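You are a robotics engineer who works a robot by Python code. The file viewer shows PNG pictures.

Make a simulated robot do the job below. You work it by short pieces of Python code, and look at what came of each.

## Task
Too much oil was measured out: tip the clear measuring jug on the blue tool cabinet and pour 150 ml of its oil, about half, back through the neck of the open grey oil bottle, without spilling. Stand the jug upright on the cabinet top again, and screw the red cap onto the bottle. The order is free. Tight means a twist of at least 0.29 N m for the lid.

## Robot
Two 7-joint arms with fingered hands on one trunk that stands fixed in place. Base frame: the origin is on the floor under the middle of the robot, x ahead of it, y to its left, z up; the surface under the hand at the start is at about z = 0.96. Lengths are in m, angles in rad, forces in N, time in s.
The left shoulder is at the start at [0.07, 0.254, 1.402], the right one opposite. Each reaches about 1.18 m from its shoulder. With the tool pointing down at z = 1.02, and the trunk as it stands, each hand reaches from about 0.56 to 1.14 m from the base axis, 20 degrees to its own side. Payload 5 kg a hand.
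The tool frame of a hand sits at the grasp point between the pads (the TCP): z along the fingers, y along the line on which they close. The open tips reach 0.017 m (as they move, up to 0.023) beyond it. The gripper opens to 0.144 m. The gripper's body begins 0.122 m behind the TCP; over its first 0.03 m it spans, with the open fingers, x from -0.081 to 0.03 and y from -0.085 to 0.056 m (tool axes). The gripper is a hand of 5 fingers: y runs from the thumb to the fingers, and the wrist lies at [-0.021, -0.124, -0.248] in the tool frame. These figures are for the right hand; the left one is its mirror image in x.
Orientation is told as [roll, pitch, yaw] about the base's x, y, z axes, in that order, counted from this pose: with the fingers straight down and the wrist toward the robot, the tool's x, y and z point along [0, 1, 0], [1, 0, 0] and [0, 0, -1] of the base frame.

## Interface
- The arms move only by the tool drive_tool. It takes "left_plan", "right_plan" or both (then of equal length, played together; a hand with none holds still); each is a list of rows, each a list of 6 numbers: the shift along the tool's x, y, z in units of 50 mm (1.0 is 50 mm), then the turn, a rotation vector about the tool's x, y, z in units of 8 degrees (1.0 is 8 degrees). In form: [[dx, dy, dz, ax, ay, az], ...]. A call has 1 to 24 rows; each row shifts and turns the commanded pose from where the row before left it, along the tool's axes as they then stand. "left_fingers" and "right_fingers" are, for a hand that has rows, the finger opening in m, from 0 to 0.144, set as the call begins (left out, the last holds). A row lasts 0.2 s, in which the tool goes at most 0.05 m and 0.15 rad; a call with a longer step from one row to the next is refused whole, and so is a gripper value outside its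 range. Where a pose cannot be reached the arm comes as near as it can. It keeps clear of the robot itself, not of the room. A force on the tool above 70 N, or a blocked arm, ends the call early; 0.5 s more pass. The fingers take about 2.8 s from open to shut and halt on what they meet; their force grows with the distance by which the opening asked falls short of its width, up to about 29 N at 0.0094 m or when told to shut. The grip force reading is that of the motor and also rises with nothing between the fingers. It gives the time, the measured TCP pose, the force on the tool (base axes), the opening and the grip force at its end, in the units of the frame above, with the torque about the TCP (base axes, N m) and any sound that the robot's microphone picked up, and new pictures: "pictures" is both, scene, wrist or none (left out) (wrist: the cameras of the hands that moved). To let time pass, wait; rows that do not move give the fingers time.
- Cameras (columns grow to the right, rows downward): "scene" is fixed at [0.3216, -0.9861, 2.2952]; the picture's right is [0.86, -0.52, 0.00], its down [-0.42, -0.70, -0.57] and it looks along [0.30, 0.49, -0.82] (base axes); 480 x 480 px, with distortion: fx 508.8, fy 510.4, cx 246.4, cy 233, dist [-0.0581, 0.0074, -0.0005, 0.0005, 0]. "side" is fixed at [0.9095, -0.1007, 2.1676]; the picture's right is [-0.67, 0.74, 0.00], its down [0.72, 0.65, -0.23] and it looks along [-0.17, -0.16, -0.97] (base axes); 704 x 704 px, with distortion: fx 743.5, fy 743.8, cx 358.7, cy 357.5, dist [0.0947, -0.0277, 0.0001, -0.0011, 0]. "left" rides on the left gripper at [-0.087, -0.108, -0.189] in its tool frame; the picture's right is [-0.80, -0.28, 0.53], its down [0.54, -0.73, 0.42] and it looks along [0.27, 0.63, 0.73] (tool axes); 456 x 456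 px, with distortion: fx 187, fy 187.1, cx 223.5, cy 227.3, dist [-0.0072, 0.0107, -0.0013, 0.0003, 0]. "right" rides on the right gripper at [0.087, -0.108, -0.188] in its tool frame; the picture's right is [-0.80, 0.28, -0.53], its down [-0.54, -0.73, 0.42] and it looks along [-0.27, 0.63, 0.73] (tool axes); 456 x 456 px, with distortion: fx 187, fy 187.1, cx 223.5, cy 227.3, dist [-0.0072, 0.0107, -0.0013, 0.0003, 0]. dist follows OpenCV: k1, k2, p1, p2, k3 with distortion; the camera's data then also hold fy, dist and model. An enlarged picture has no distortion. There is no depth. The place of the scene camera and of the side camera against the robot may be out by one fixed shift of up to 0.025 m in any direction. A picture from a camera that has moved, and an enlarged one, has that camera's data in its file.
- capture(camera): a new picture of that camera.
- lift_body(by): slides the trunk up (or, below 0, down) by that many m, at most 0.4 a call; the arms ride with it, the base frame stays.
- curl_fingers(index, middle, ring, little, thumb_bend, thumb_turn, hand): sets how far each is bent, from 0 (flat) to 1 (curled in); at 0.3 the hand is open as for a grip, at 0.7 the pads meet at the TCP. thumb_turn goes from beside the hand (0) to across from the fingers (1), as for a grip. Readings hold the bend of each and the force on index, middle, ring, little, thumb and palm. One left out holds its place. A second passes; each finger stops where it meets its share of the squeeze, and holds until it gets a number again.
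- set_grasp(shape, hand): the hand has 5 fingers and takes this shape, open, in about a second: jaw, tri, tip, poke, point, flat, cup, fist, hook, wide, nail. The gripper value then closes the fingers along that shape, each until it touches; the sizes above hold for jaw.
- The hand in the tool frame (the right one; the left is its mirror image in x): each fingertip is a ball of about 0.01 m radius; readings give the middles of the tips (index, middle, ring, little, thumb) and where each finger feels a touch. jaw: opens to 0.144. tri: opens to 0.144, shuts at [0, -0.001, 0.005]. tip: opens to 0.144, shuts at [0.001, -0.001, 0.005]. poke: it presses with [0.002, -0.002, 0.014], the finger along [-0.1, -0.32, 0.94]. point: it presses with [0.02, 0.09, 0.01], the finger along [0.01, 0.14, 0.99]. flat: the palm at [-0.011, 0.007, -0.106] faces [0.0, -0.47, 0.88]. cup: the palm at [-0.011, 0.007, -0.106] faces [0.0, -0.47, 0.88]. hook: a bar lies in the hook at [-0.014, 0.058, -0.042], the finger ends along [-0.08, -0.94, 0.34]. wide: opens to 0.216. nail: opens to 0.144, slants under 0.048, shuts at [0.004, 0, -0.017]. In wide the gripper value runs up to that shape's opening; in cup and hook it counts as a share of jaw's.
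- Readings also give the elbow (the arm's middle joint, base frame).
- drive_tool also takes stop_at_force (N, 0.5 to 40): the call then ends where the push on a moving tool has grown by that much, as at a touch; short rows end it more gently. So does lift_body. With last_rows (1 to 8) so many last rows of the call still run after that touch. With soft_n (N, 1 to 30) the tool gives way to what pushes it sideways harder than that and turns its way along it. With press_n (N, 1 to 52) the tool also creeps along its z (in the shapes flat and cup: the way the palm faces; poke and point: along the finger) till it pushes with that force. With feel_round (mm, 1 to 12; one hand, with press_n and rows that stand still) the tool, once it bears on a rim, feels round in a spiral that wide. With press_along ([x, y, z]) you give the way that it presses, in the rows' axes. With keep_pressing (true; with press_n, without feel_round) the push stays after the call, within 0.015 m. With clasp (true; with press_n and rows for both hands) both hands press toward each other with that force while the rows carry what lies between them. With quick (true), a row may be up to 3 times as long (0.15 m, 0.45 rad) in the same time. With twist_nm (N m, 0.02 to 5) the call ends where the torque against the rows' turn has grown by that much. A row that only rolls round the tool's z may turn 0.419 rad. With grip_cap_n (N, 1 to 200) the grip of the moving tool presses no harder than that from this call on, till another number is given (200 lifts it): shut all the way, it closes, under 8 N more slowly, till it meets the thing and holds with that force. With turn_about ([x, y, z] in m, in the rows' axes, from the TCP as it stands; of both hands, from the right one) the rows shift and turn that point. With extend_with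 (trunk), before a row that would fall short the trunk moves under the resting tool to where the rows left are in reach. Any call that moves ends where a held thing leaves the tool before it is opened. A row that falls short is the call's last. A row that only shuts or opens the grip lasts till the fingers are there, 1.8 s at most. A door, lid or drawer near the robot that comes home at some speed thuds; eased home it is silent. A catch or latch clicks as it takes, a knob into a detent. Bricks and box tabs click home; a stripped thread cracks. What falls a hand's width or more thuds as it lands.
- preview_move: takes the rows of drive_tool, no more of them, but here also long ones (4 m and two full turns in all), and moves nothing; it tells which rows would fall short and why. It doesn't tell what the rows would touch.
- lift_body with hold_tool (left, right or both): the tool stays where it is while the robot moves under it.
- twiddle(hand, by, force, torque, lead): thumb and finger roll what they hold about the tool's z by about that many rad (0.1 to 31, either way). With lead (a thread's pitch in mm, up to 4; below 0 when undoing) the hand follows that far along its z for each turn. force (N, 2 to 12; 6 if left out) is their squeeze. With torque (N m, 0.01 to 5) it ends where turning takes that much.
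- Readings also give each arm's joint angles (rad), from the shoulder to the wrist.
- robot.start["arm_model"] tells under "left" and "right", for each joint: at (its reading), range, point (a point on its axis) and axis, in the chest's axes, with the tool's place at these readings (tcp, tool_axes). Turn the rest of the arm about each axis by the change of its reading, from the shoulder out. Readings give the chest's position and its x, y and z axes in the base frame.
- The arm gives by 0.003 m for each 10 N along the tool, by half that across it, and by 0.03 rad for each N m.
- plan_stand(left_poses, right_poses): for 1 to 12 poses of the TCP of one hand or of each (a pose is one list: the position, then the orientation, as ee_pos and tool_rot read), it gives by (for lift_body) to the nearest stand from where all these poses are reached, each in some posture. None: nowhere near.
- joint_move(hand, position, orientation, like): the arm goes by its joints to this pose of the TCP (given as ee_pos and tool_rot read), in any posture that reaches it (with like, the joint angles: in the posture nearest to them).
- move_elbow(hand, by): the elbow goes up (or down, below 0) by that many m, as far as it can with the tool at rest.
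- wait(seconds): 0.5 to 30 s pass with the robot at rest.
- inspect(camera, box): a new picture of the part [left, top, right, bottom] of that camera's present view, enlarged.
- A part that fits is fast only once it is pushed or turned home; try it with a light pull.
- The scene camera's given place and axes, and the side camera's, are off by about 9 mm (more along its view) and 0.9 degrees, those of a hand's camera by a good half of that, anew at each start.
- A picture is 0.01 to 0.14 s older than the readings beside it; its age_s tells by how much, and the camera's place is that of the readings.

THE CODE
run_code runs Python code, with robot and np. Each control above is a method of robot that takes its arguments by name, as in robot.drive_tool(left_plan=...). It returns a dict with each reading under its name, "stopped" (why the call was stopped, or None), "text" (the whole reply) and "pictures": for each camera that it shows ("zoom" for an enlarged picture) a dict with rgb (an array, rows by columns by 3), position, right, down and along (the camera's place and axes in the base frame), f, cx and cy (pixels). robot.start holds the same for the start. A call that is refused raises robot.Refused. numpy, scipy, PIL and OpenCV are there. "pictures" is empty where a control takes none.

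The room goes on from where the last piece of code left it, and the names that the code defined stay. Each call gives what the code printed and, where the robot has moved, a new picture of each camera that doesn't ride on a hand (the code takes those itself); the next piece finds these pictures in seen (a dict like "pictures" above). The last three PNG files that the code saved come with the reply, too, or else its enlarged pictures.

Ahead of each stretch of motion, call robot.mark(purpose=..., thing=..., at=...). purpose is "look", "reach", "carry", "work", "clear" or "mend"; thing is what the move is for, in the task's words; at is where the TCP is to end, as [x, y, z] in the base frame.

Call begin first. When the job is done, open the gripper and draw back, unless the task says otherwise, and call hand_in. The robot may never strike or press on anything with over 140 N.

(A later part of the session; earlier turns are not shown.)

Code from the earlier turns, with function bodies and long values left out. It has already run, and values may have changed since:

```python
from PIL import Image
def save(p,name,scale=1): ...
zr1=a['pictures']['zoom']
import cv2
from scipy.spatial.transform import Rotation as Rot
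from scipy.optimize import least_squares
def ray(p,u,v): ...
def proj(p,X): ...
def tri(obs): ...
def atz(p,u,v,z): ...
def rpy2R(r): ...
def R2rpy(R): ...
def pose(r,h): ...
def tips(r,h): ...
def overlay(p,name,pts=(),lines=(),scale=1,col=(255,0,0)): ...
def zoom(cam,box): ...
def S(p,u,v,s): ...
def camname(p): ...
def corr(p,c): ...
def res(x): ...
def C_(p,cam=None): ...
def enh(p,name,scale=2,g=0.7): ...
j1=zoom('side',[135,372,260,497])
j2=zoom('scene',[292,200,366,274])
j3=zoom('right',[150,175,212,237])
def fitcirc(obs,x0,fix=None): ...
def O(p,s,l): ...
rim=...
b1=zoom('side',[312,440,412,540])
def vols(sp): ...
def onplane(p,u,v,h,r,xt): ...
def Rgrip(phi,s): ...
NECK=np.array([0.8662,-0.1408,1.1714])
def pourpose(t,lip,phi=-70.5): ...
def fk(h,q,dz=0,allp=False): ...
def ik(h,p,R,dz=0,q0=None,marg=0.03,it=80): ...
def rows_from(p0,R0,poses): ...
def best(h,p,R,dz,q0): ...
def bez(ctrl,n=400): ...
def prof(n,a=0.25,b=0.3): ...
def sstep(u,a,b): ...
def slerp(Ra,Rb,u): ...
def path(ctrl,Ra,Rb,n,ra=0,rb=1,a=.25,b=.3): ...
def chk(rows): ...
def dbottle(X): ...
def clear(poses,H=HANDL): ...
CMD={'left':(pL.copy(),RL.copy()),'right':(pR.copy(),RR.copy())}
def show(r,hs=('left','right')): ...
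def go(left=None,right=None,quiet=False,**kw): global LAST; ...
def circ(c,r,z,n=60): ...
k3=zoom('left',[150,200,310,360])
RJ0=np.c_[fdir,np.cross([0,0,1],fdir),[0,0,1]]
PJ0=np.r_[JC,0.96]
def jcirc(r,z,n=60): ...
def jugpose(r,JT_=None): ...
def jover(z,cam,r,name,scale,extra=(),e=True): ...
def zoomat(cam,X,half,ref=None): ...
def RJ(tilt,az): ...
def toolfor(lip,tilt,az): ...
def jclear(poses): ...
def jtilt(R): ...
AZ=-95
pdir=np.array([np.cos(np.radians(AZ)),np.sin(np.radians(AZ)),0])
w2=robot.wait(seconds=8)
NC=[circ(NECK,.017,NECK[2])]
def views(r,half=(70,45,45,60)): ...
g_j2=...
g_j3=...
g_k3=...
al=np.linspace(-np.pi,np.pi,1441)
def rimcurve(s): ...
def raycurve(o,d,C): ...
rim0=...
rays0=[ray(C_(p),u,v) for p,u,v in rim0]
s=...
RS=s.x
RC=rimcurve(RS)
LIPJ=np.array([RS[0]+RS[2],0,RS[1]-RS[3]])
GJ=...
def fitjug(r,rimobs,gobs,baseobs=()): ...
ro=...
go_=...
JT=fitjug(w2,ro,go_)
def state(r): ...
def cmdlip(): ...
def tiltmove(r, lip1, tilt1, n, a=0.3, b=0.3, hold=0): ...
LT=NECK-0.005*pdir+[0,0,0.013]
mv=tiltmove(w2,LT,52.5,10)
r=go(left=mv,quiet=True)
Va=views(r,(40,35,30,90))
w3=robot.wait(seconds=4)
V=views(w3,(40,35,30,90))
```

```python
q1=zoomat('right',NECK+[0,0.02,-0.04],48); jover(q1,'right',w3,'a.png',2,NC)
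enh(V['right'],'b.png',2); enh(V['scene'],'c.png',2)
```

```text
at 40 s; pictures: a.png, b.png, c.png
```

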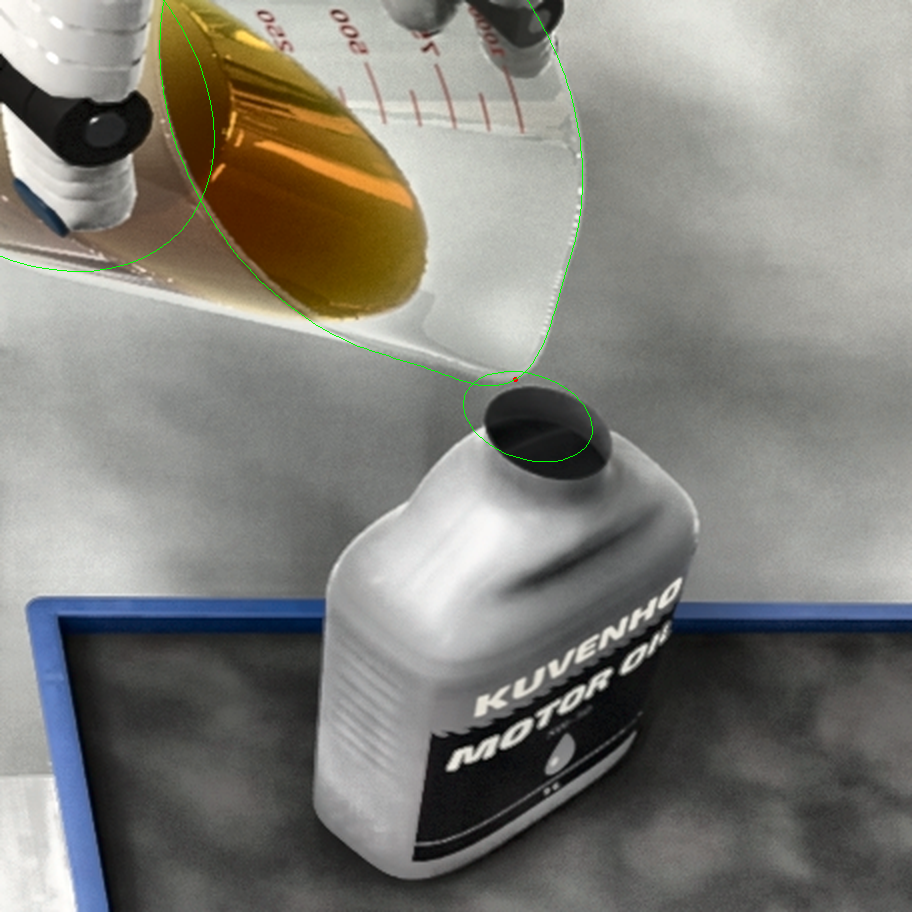

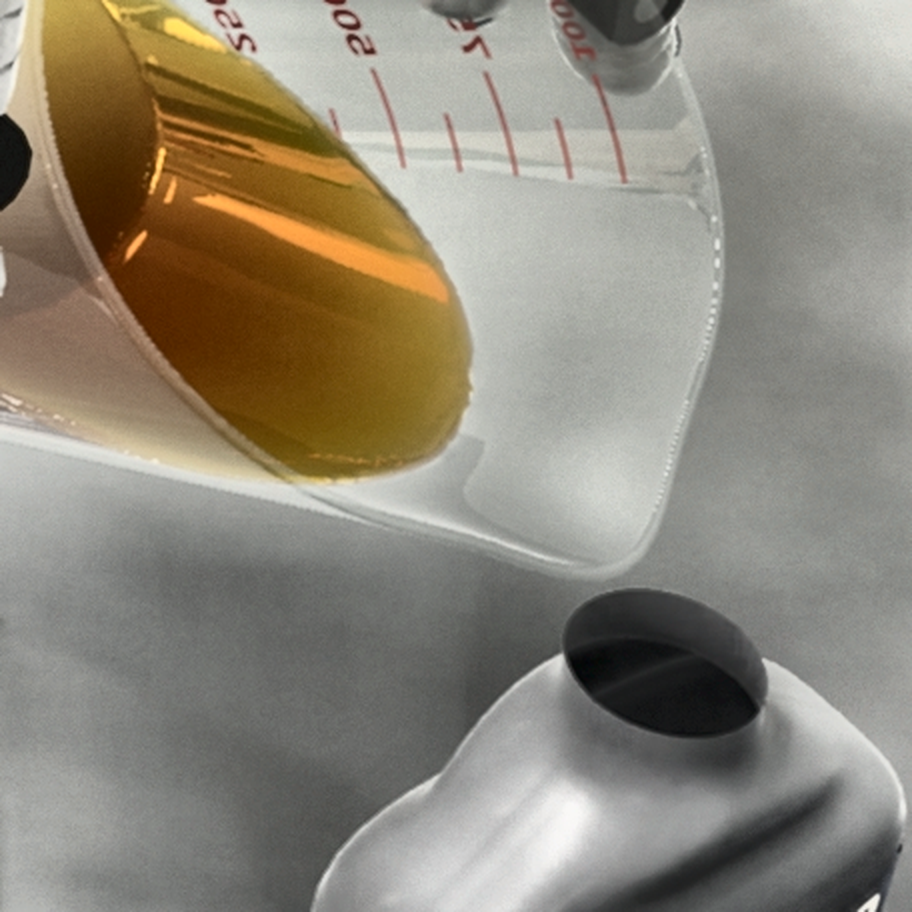

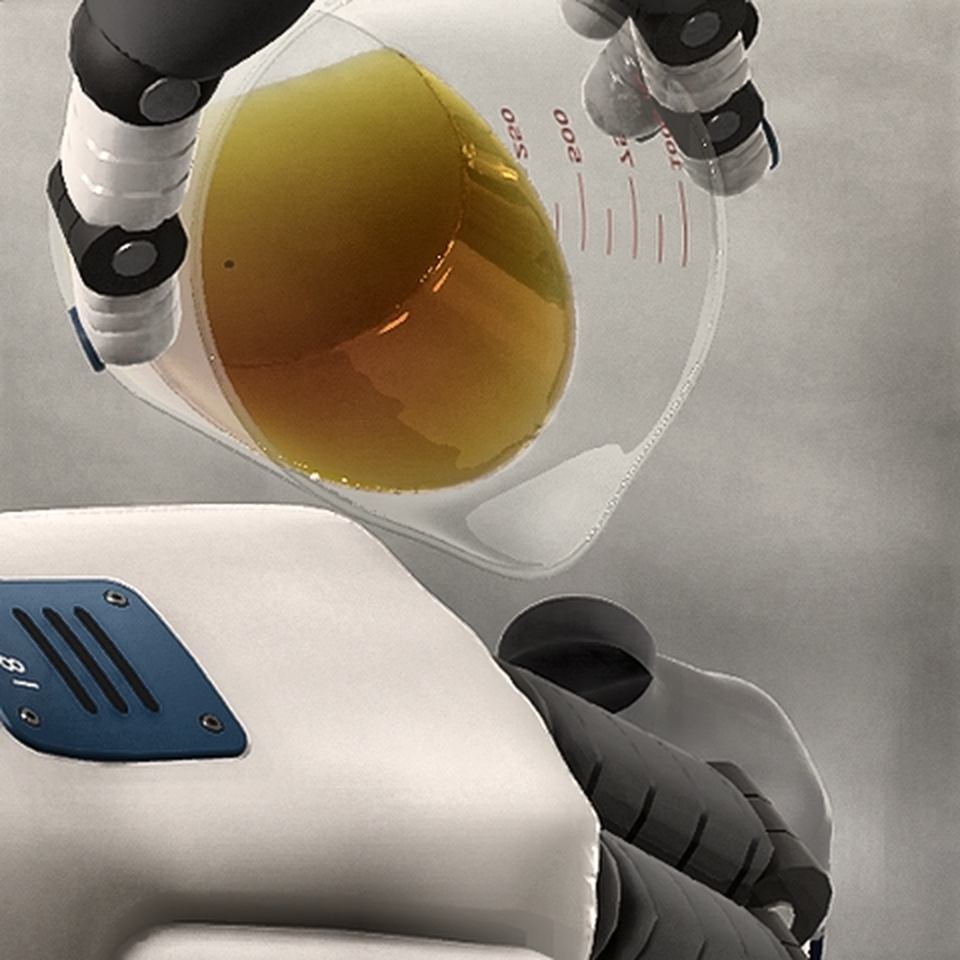

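```python
zr1n=zoom('right',[50,145,140,255])
print(zr1n['position'],zr1['position'])
A=np.asarray(zr1['rgb']).astype(np.uint8);B=np.asarray(zr1n['rgb']).astype(np.uint8)
ga,gb=cv2.cvtColor(A,cv2.COLOR_RGB2GRAY),cv2.cvtColor(B,cv2.COLOR_RGB2GRAY)
Image.fromarray(np.dstack([ga,gb,gb])).crop((160,30,400,300)).resize((840,945),Image.LANCZOS).save('a.png')
b1n=zoom('side',[312,440,412,540])
ga,gb=[cv2.cvtColor(np.asarray(x['rgb']).astype(np.uint8),cv2.COLOR_RGB2GRAY) for x in (b1,b1n)]
Image.fromarray(np.dstack([ga,gb,gb])).save('b.png')
ro=O(V['side'],1.3,[(218,64),(68,210),(215,357),(358,215),(110,110),(318,110),(112,315)])+O(V['right'],2,[(640,588),(562,640),(690,738),(768,685),(610,708),(730,620)])+O(V['scene'],2,[(570,595),(498,650),(656,660),(630,612),(620,712)])
print(fitcirc(ro,[.866,-.147,1.17,.017]))
```

```text
[ 0.4947 -0.354   1.6644] [ 0.4947 -0.3536  1.6644]
(array([ 0.8651, -0.1483,  1.1715,  0.0171]), np.float64(0.001118458936790804))
at 40 s; pictures: a.png, b.png
```

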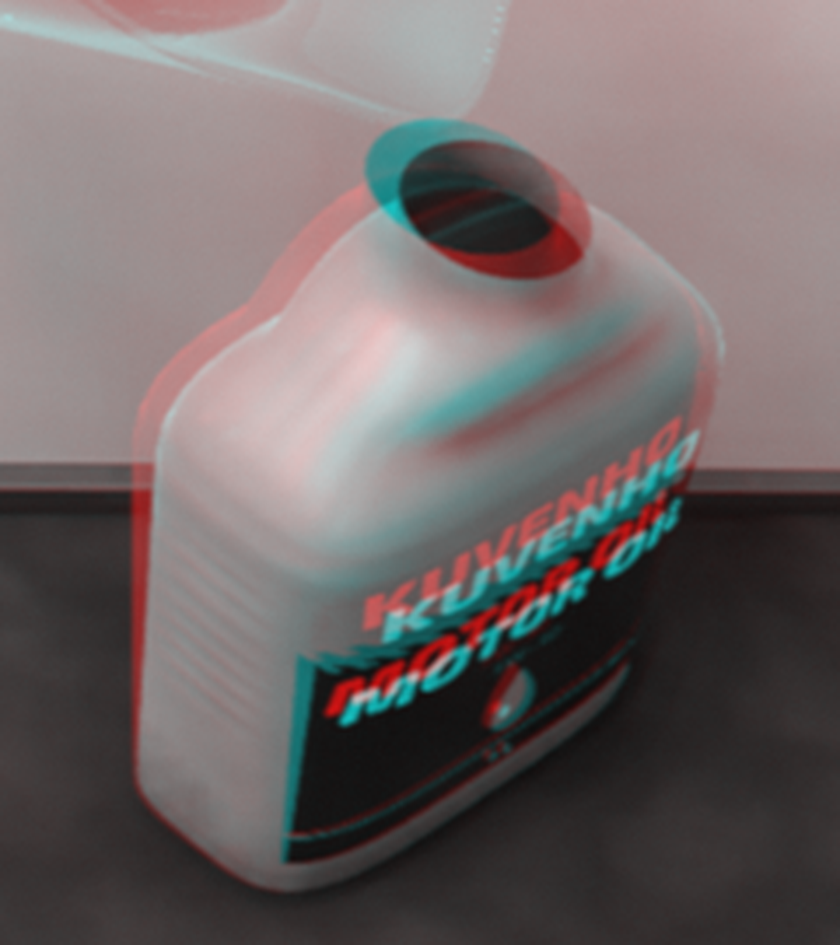

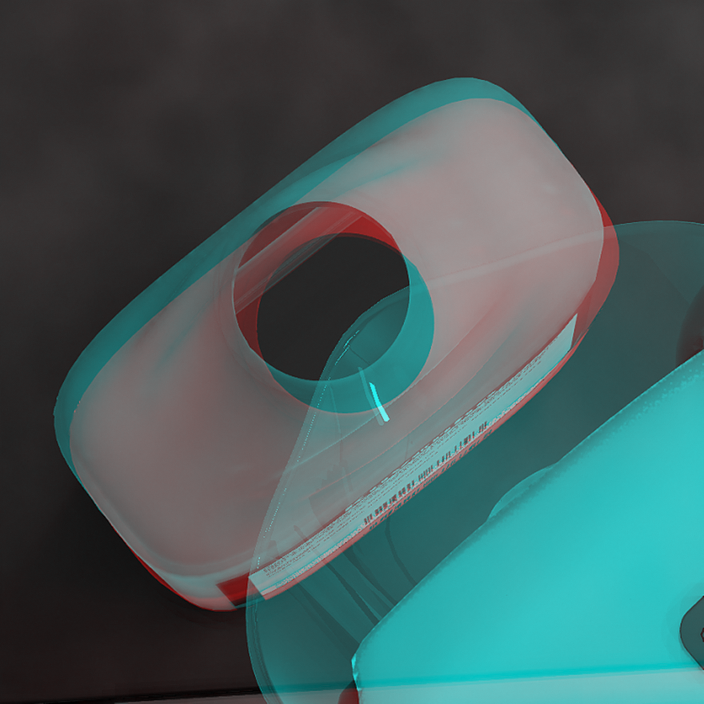

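```python
robot.mark(purpose='mend',thing='clear measuring jug',at=[float(x) for x in CMD['left'][0]+[0,0,0.011]])
p0,R0_=CMD['left']
r=go(left=[(p0+u*np.array([0.0005,0,0.011]),R0_) for u in prof(7)])
w4=robot.wait(seconds=4); print(w4['left_mean force'],w4['left_ft_torque'],w4['left_touch'],w4['left_finger forces']); state(w4)
V=views(w4,(40,35,35,90))
jover(V['right'],'right',w4,'a.png',2,NC); jover(V['left'],'left',w4,'b.png',2,NC); jover(V['side'],'side',w4,'c.png',1.3,NC)
```

```text
left pos [ 0.8773 -0.0612  1.239 ] err mm [-0.9  1.7  1.9] rot err deg [ 0.1 -0.2 -0.2]
   F [-0.5, 0.4, -4.4] T [-0.19, 0.01, 0.01] w 0.1182 grip 28.4 ff [19.3, 7.4, 0.0, 0.0, 25.9, 0.0] q [1.775, 0.257, -1.67, 1.363, 1.213, -1.255, 1.091]
stopped: None clock 41.9
[0.07, 0.17, -4.31] [-0.14, -0.02, 0.01] [[-0.0125, 0.054, -0.0295], [0.0156, 0.0534, 0.0074], None, None, [-0.003, -0.0589, 0.006]] [19.1, 7.1, 0.0, 0.0, 25.5, 0.0]
lip-neck mm [ 0.7  5.3 23.5] lowest [ 0.7  5.3 23.5] ZYX [-95.    52.72   0.05] tilt 52.72
lip-neck mm [ 0.7  5.3 23.5] tilt 52.7224540585237
at 46 s; pictures: scene, side, a.png, b.png, c.png
```

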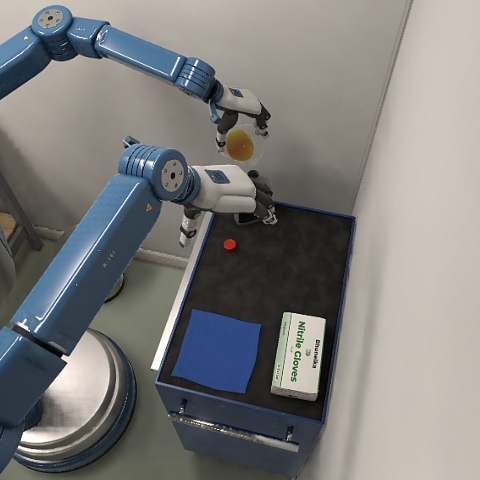

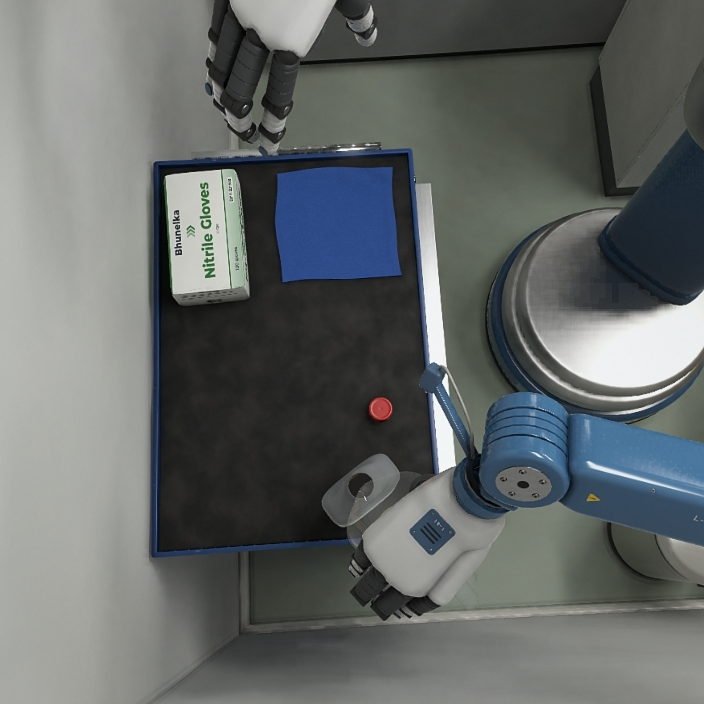

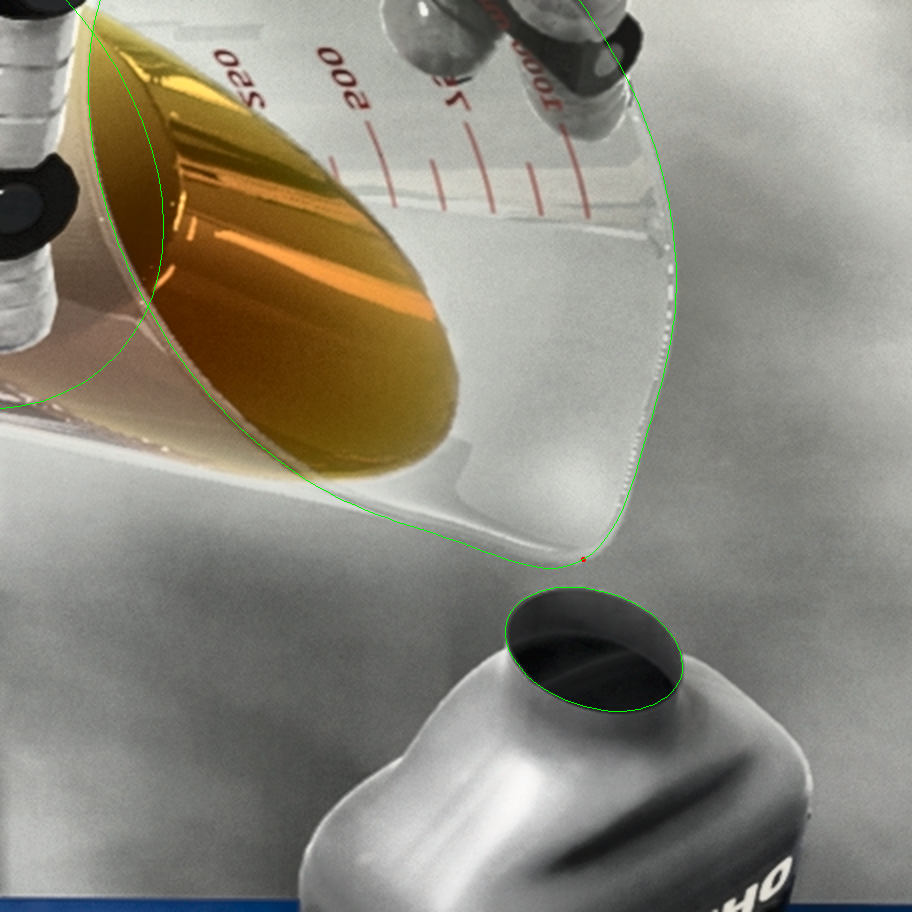

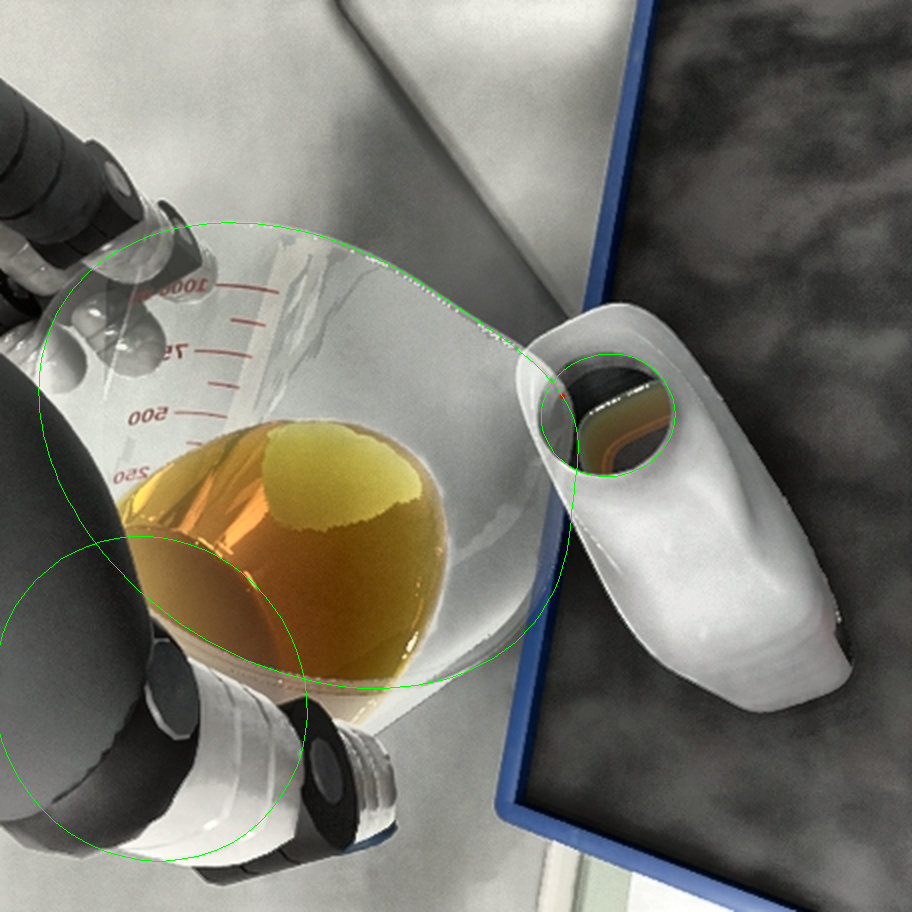

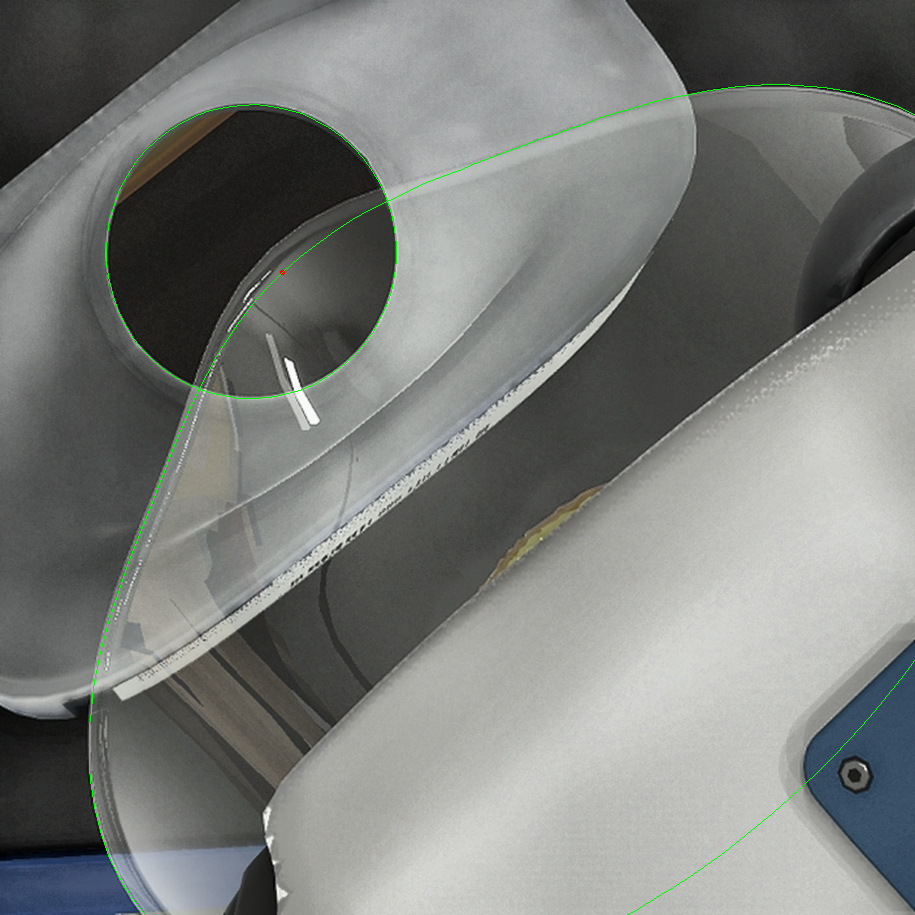

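```python
ro=O(V['side'],1.3,[(770,86),(600,118),(450,165),(380,190),(320,212),(275,242),(240,282),(212,330),(170,440),(120,580),(90,740),(110,860)])+O(V['right'],2,[(675,280),(660,390),(635,480),(615,530),(590,556),(560,565),(500,550),(400,515),(300,470),(150,305),(95,180)])+O(V['left'],2,[(230,224),(330,238),(440,298),(520,352),(560,388),(577,430),(572,510),(550,590),(480,668),(380,690)])
go_=list(zip(O(V['left'],2,[(216,285),(279,293),(231,320),(266,326),(194,351),(252,357),(208,383),(240,388),(174,413),(227,417)]),range(10)))+list(zip(O(V['right'],2,[(563,126),(589,219),(529,163),(541,215),(466,123),(494,213),(432,160),(444,210),(367,121),(395,208)]),range(10)))
JT=fitjug(w4,ro,go_); state(w4)
LT=NECK-0.007*pdir+[0,0,0.025]
robot.mark(purpose='work',thing='pour oil from the jug into the oil bottle',at=[float(x) for x in toolfor(LT,64,AZ)[0]])
mv=tiltmove(w4,LT,57.5,16,a=.15,b=.3,hold=4)
r=go(left=mv,quiet=True)
V=views(r,(40,35,35,90))
show(r,['left']); print(r['left_mean force']); state(r)
jover(V['right'],'right',r,'a.png',2,NC); jover(V['left'],'left',r,'b.png',2,NC); jover(V['side'],'side',r,'c.png',1.3,NC)
```

```text
shift mm [ 0.2  0.3 -0.6] rot deg [-0.02 -2.54 -0.58] rms mm 0.55
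lip-neck mm [ 0.1  4.  26.1] lowest [ 0.4  3.9 26.1] ZYX [-95.91  50.18  -0.68] tilt 50.19
lip-neck mm [-0.2  6.7 25.6] tilt 57.40385399586299
left pos [ 0.8756 -0.0642  1.248 ] err mm [-1.7  1.5  2.6] rot err deg [ 0.01 -0.16 -0.17]
   F [0.4, 0.4, -4.0] T [-0.19, 0.07, 0.02] w 0.1186 grip 29.2 ff [12.2, 10.8, 0.0, 0.1, 22.1, 0.1] q [1.81, 0.192, -1.702, 1.326, 1.192, -1.34, 1.068]
stopped: None clock 50.4
[0.16, 0.3, -4.3]
lip-neck mm [-0.2  6.7 25.6] lowest [-0.2  6.7 25.6] ZYX [-94.95  57.4    0.01] tilt 57.4
at 50 s; pictures: scene, side, a.png, b.png, c.png
```

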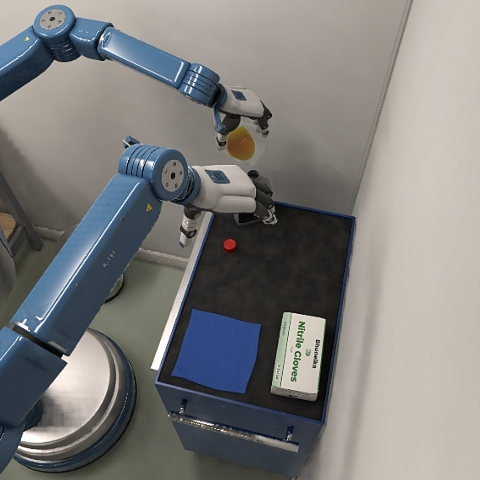

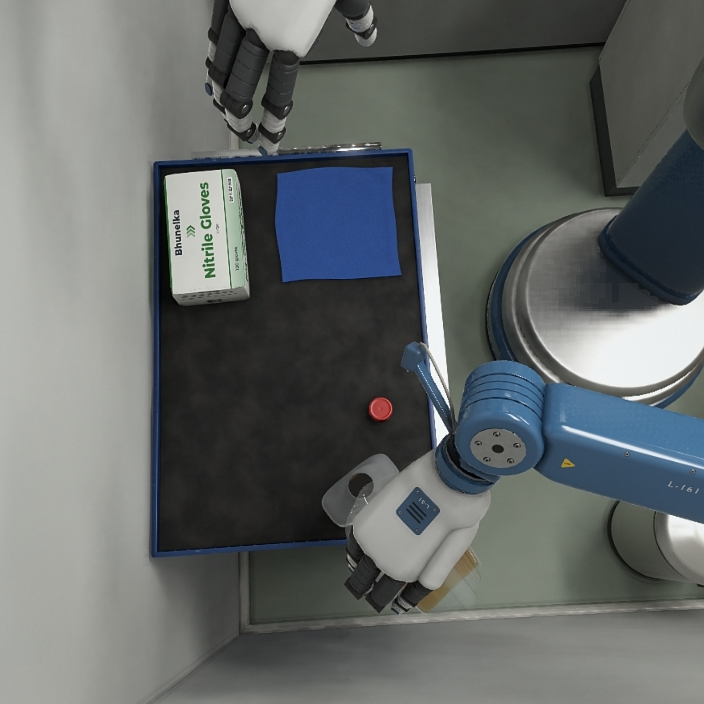

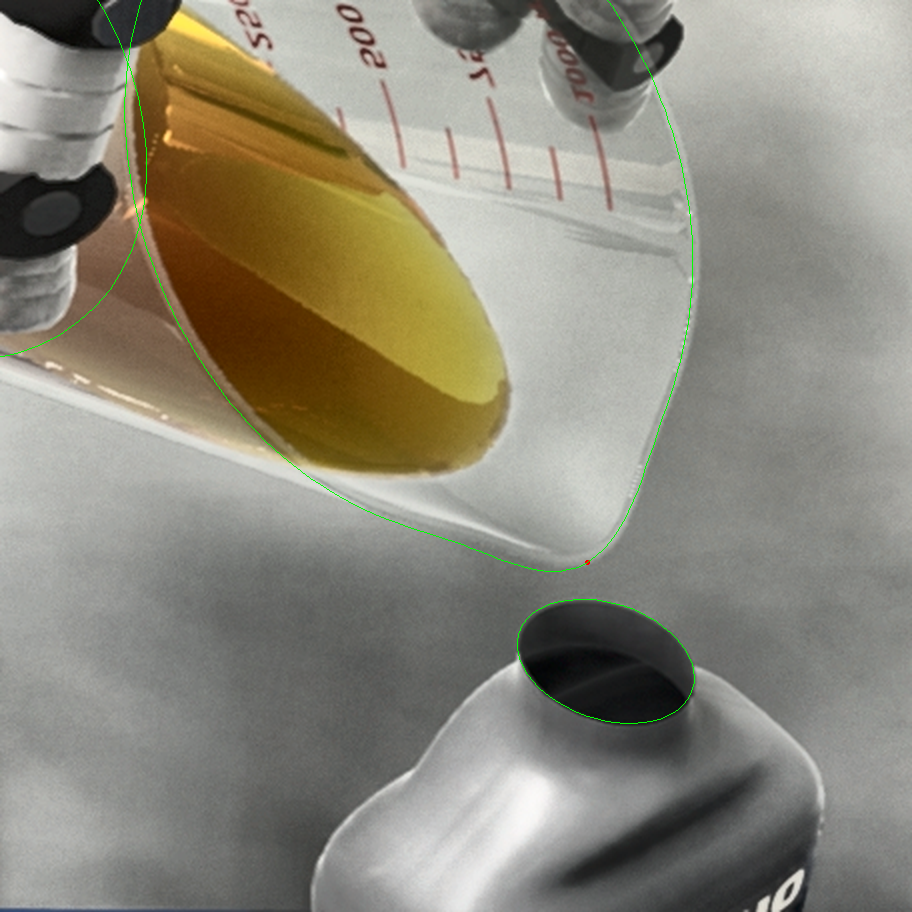

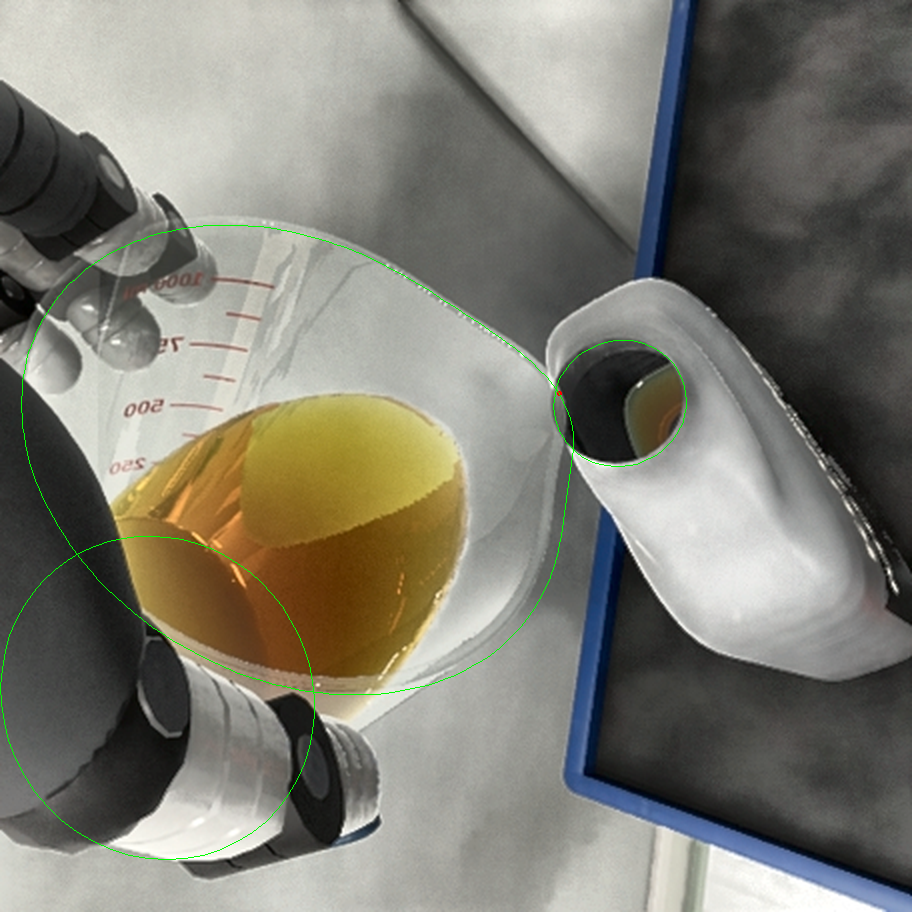

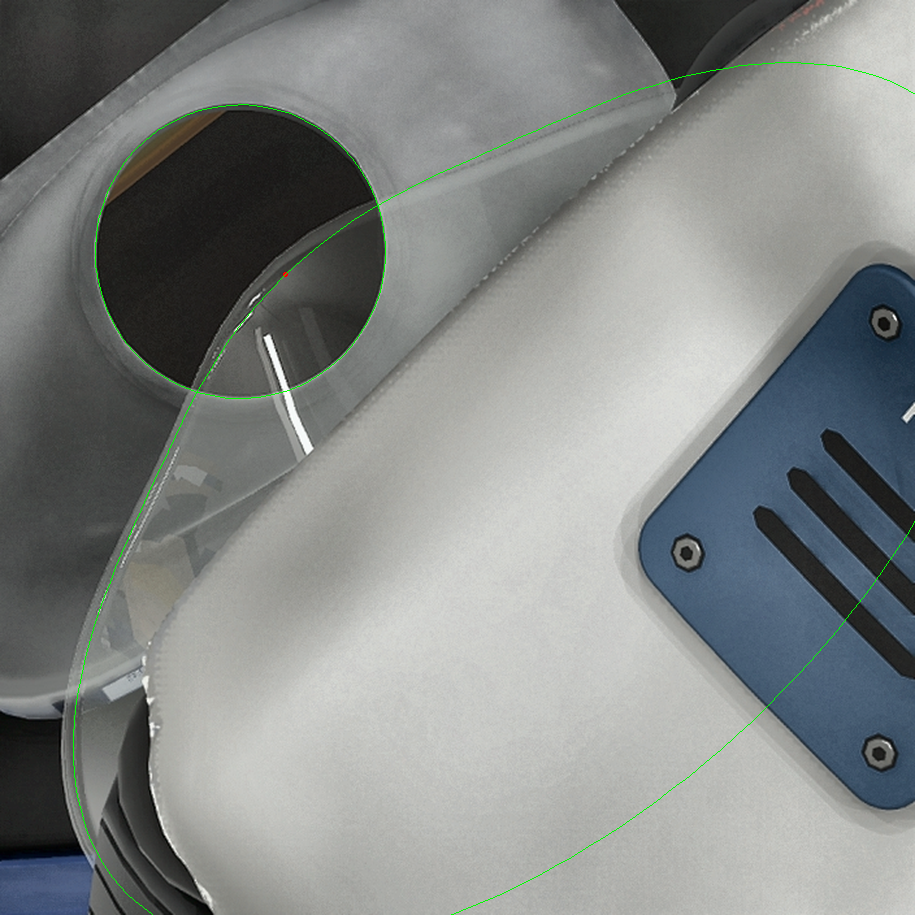

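```python
def step(tilt,n=16,hold=4,lt=None):
    global r,V
    mv=tiltmove(r,LT if lt is None else lt,tilt,n,a=.15,b=.2,hold=hold)
    r=go(left=mv,quiet=True); V=views(r,(40,35,35,90))
    show(r,['left']); print(r.get('left_mean force'),r['left_touch']); state(r)
    if 'sound' in r['text'] or 'heard' in r['text']: print(r['text'])
    jover(V['right'],'right',r,'a.png',2,NC); jover(V['left'],'left',r,'b.png',2,NC); jover(V['scene'],'scene',r,'c.png',2,NC)
step(61)
```

```text
lip-neck mm [-0.6  6.7 23.5] tilt 61.1845596509425
left pos [ 0.875  -0.0677  1.2505] err mm [-2.9  1.   1.3] rot err deg [ 0.21  0.01 -0.12]
   F [0.3, -0.4, -4.0] T [-0.18, 0.04, 0.03] w 0.1185 grip 28.5 ff [12.4, 9.6, 0.0, 0.0, 21.2, 0.0] q [1.827, 0.152, -1.728, 1.295, 1.192, -1.375, 1.045]
stopped: None clock 54.8
[0.22, 0.13, -4.42] [[-0.0127, 0.0548, -0.0302], [0.0145, 0.0553, 0.0068], None, None, [-0.0029, -0.0558, 0.0066]]
lip-neck mm [-0.6  6.7 23.5] lowest [-0.3  6.7 23.5] ZYX [-95.27  61.18  -0.38] tilt 61.18
at 55 s; pictures: scene, side, a.png, b.png, c.png
```

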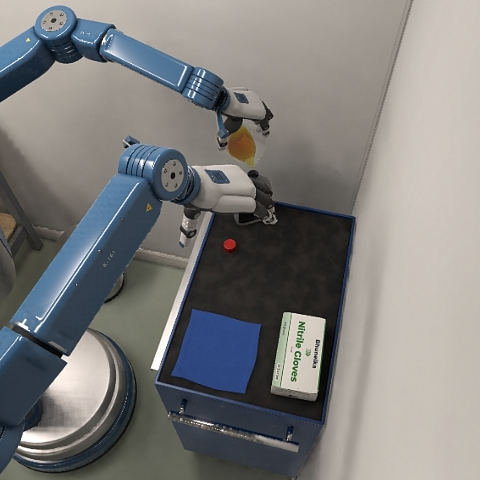

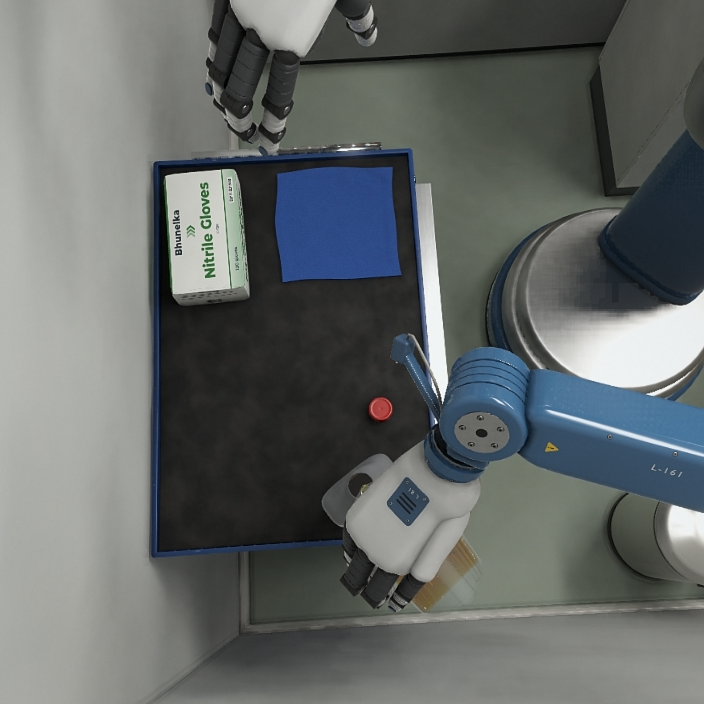

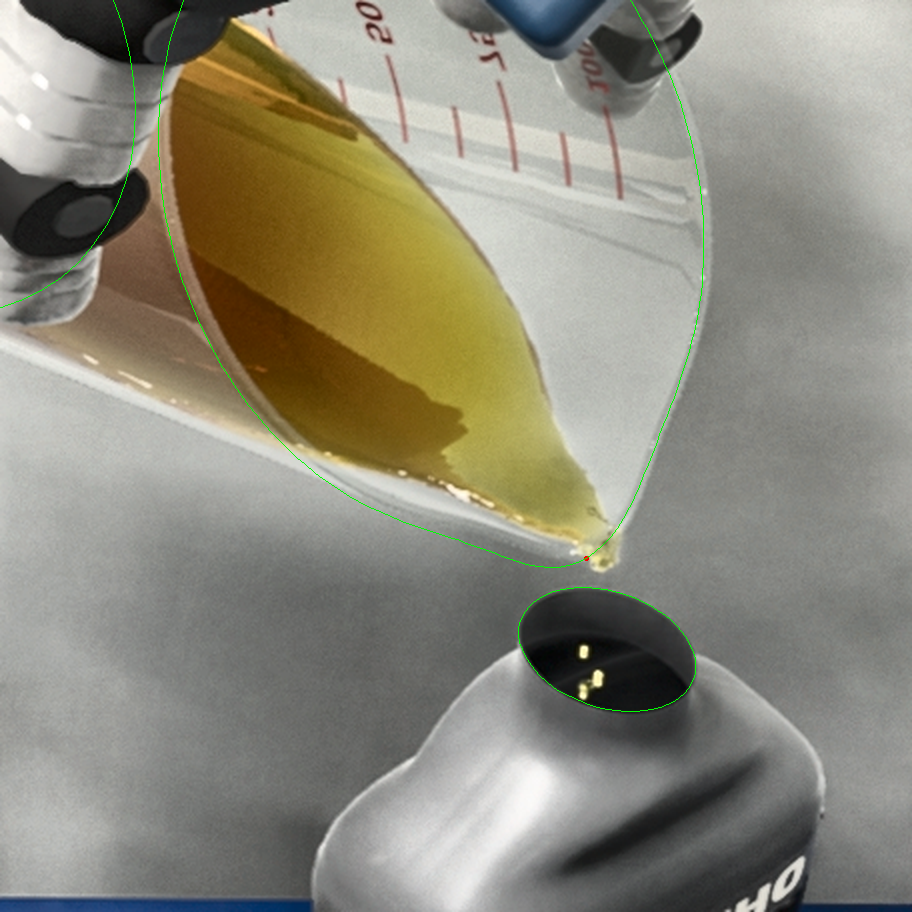

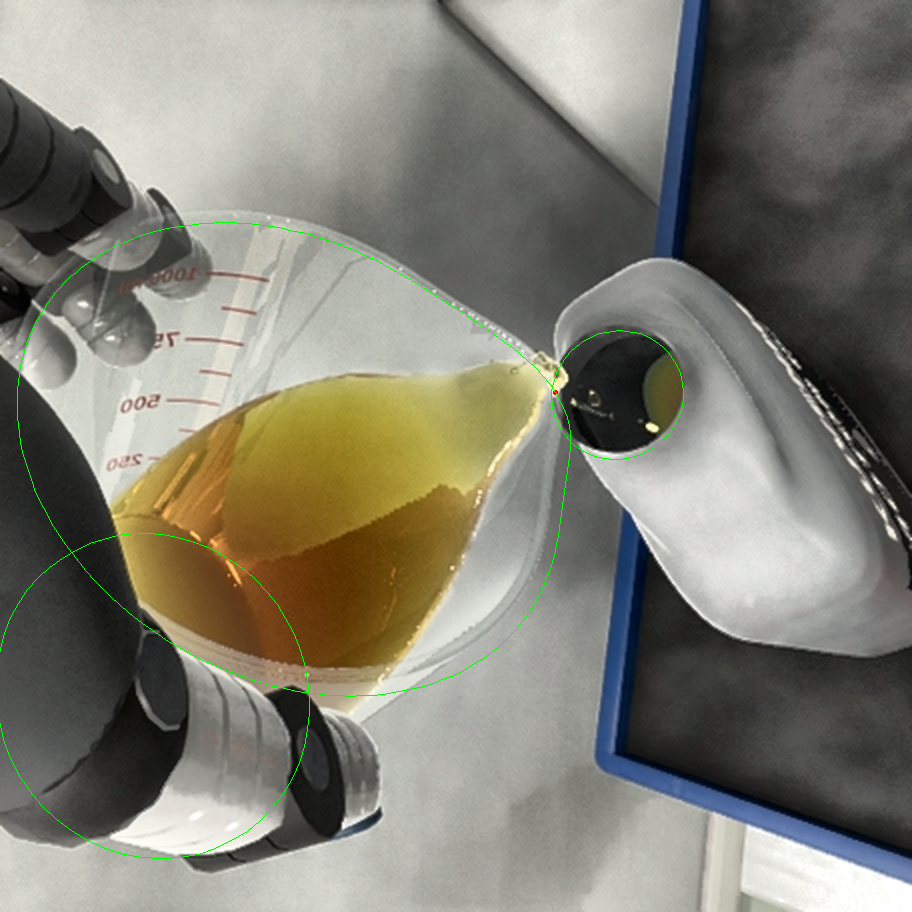

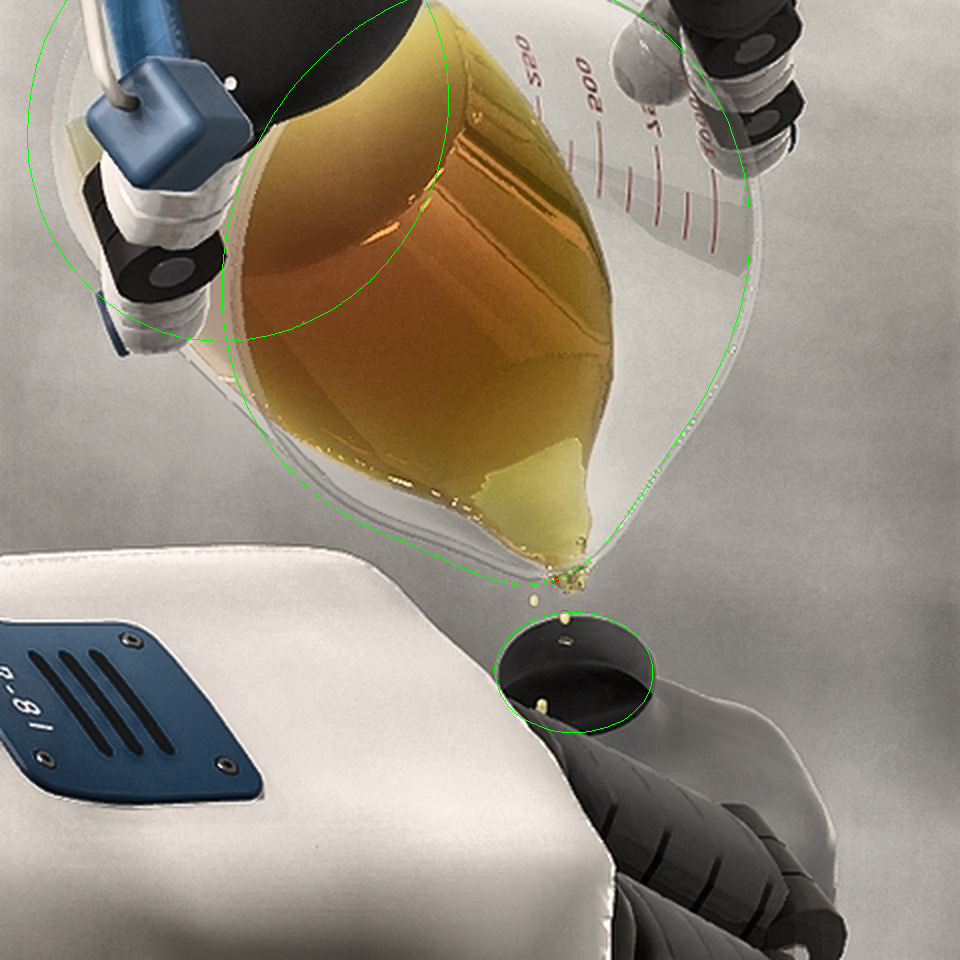

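```python
def t3(*obs):
    X,e=tri([(C_(p),u,v) for p,u,v in obs]); return np.round((X-NECK)*1e3,1),np.round(e*1e3,1)
print('blob',*t3(S(V['right'],603,556,2),S(V['left'],554,372,2),S(V['scene'],570,581,2)))
for uv in [(584,652),(598,679),(583,692)]:
    print([np.round((atz(C_(V['right']),*S(0,*uv,2)[1:],NECK[2]+dz)-NECK)*1e3,1) for dz in (0,-.005,-.01)])
q=zoomat('side',NECK,30); jover(q,'side',r,'a.png',1.3,NC)
q2=zoomat('right',NECK+[0,0,.012],18); jover(q2,'right',r,'b.png',2,NC)
q3=zoomat('left',NECK+[0,0,.012],40); jover(q3,'left',r,'c.png',2,NC)
```

```text
blob [ 1.8  4.  25.1] [0.7 1.3 0.7]
[array([-4.5,  2.7,  0. ]), array([-0.7,  4.9, -5. ]), array([  3.,   7., -10.])]
[array([-8.6, -3.4,  0. ]), array([-4.9, -1.3, -5. ]), array([ -1.2,   0.8, -10. ])]
[array([-13.9,  -3.6,   0. ]), array([-10.2,  -1.4,  -5. ]), array([ -6.6,   0.7, -10. ])]
at 63 s; pictures: a.png, b.png, c.png
```

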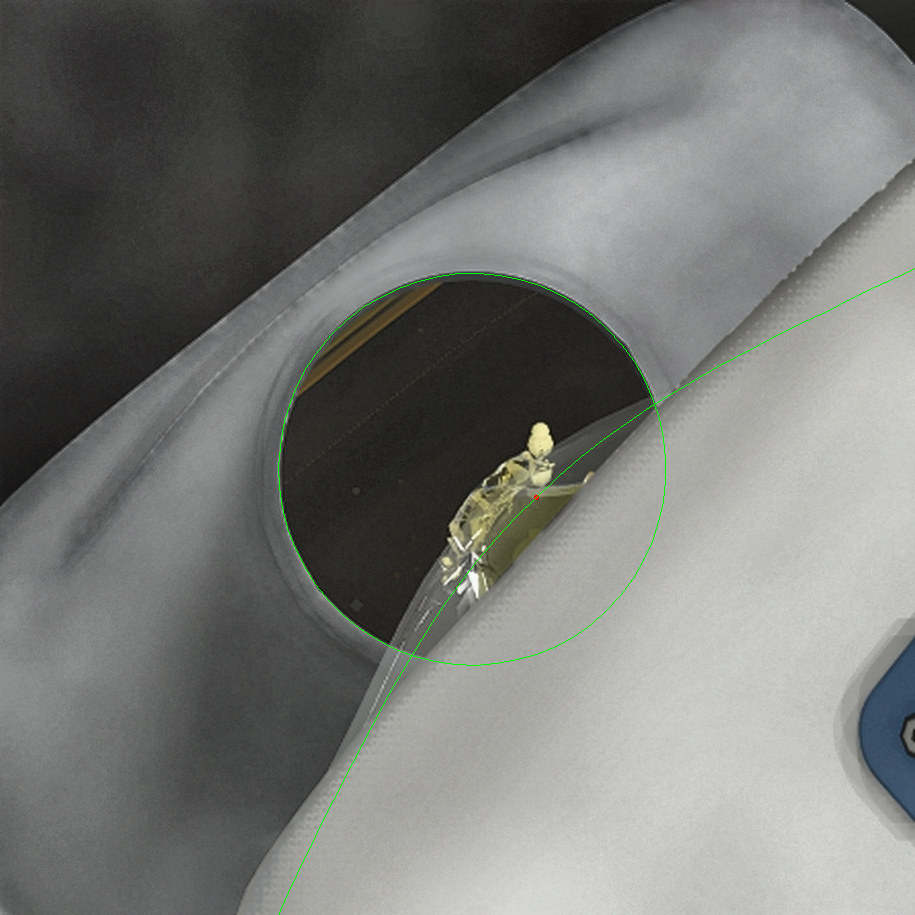

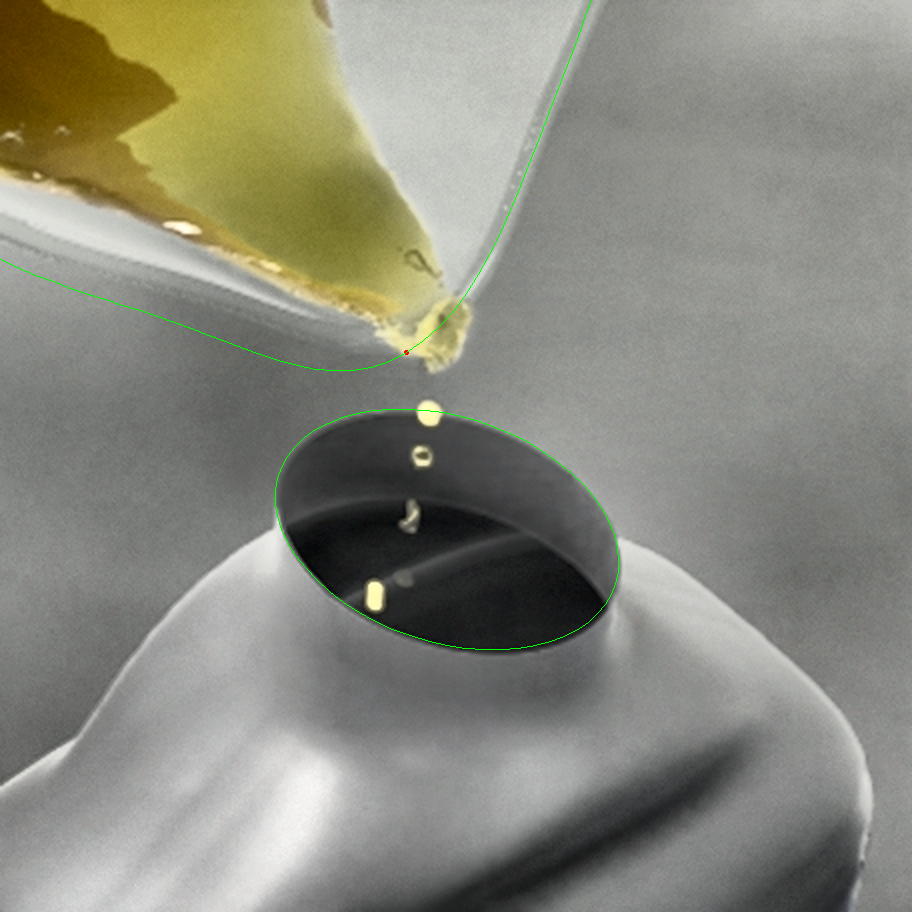

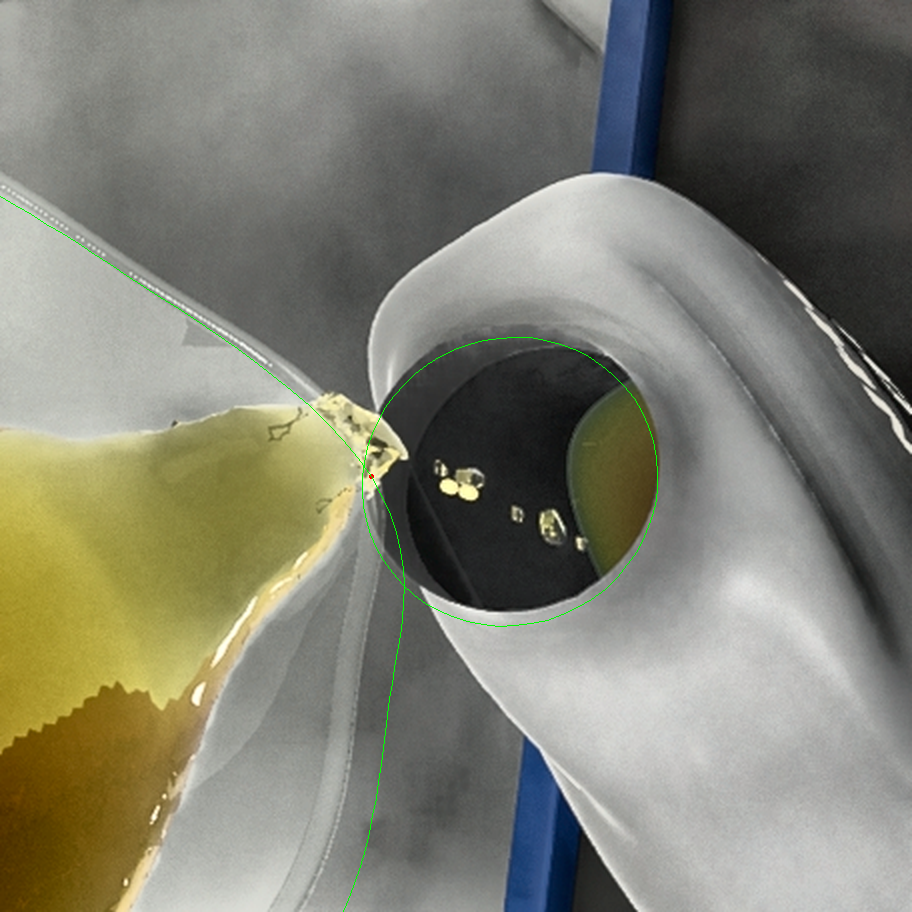

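```python
LT=NECK+np.array([-0.0012,0.0068,0.0238])
step(64.3,n=20,hold=4)
```

```text
lip-neck mm [ 1.5  6.9 24.1] tilt 64.16519685996917
left pos [ 0.8765 -0.0705  1.2545] err mm [-0.5  1.2  1.5] rot err deg [ 0.07 -0.11 -0.03]
   F [-0.3, 0.0, -3.9] T [-0.16, 0.03, 0.0] w 0.1185 grip 28.8 ff [13.9, 9.9, 0.0, 0.0, 22.8, 0.1] q [1.834, 0.117, -1.738, 1.267, 1.182, -1.405, 1.025]
stopped: None clock 71.4
[0.06, 0.01, -4.05] [[-0.013, 0.055, -0.03], [0.0132, 0.0564, 0.0077], None, None, [0.0, -0.0565, 0.0053]]
lip-neck mm [ 1.5  6.9 24.1] lowest [ 1.5  6.9 24.1] ZYX [-94.61  64.16   0.34] tilt 64.17
at 72 s; pictures: scene, side, a.png, b.png, c.png
```

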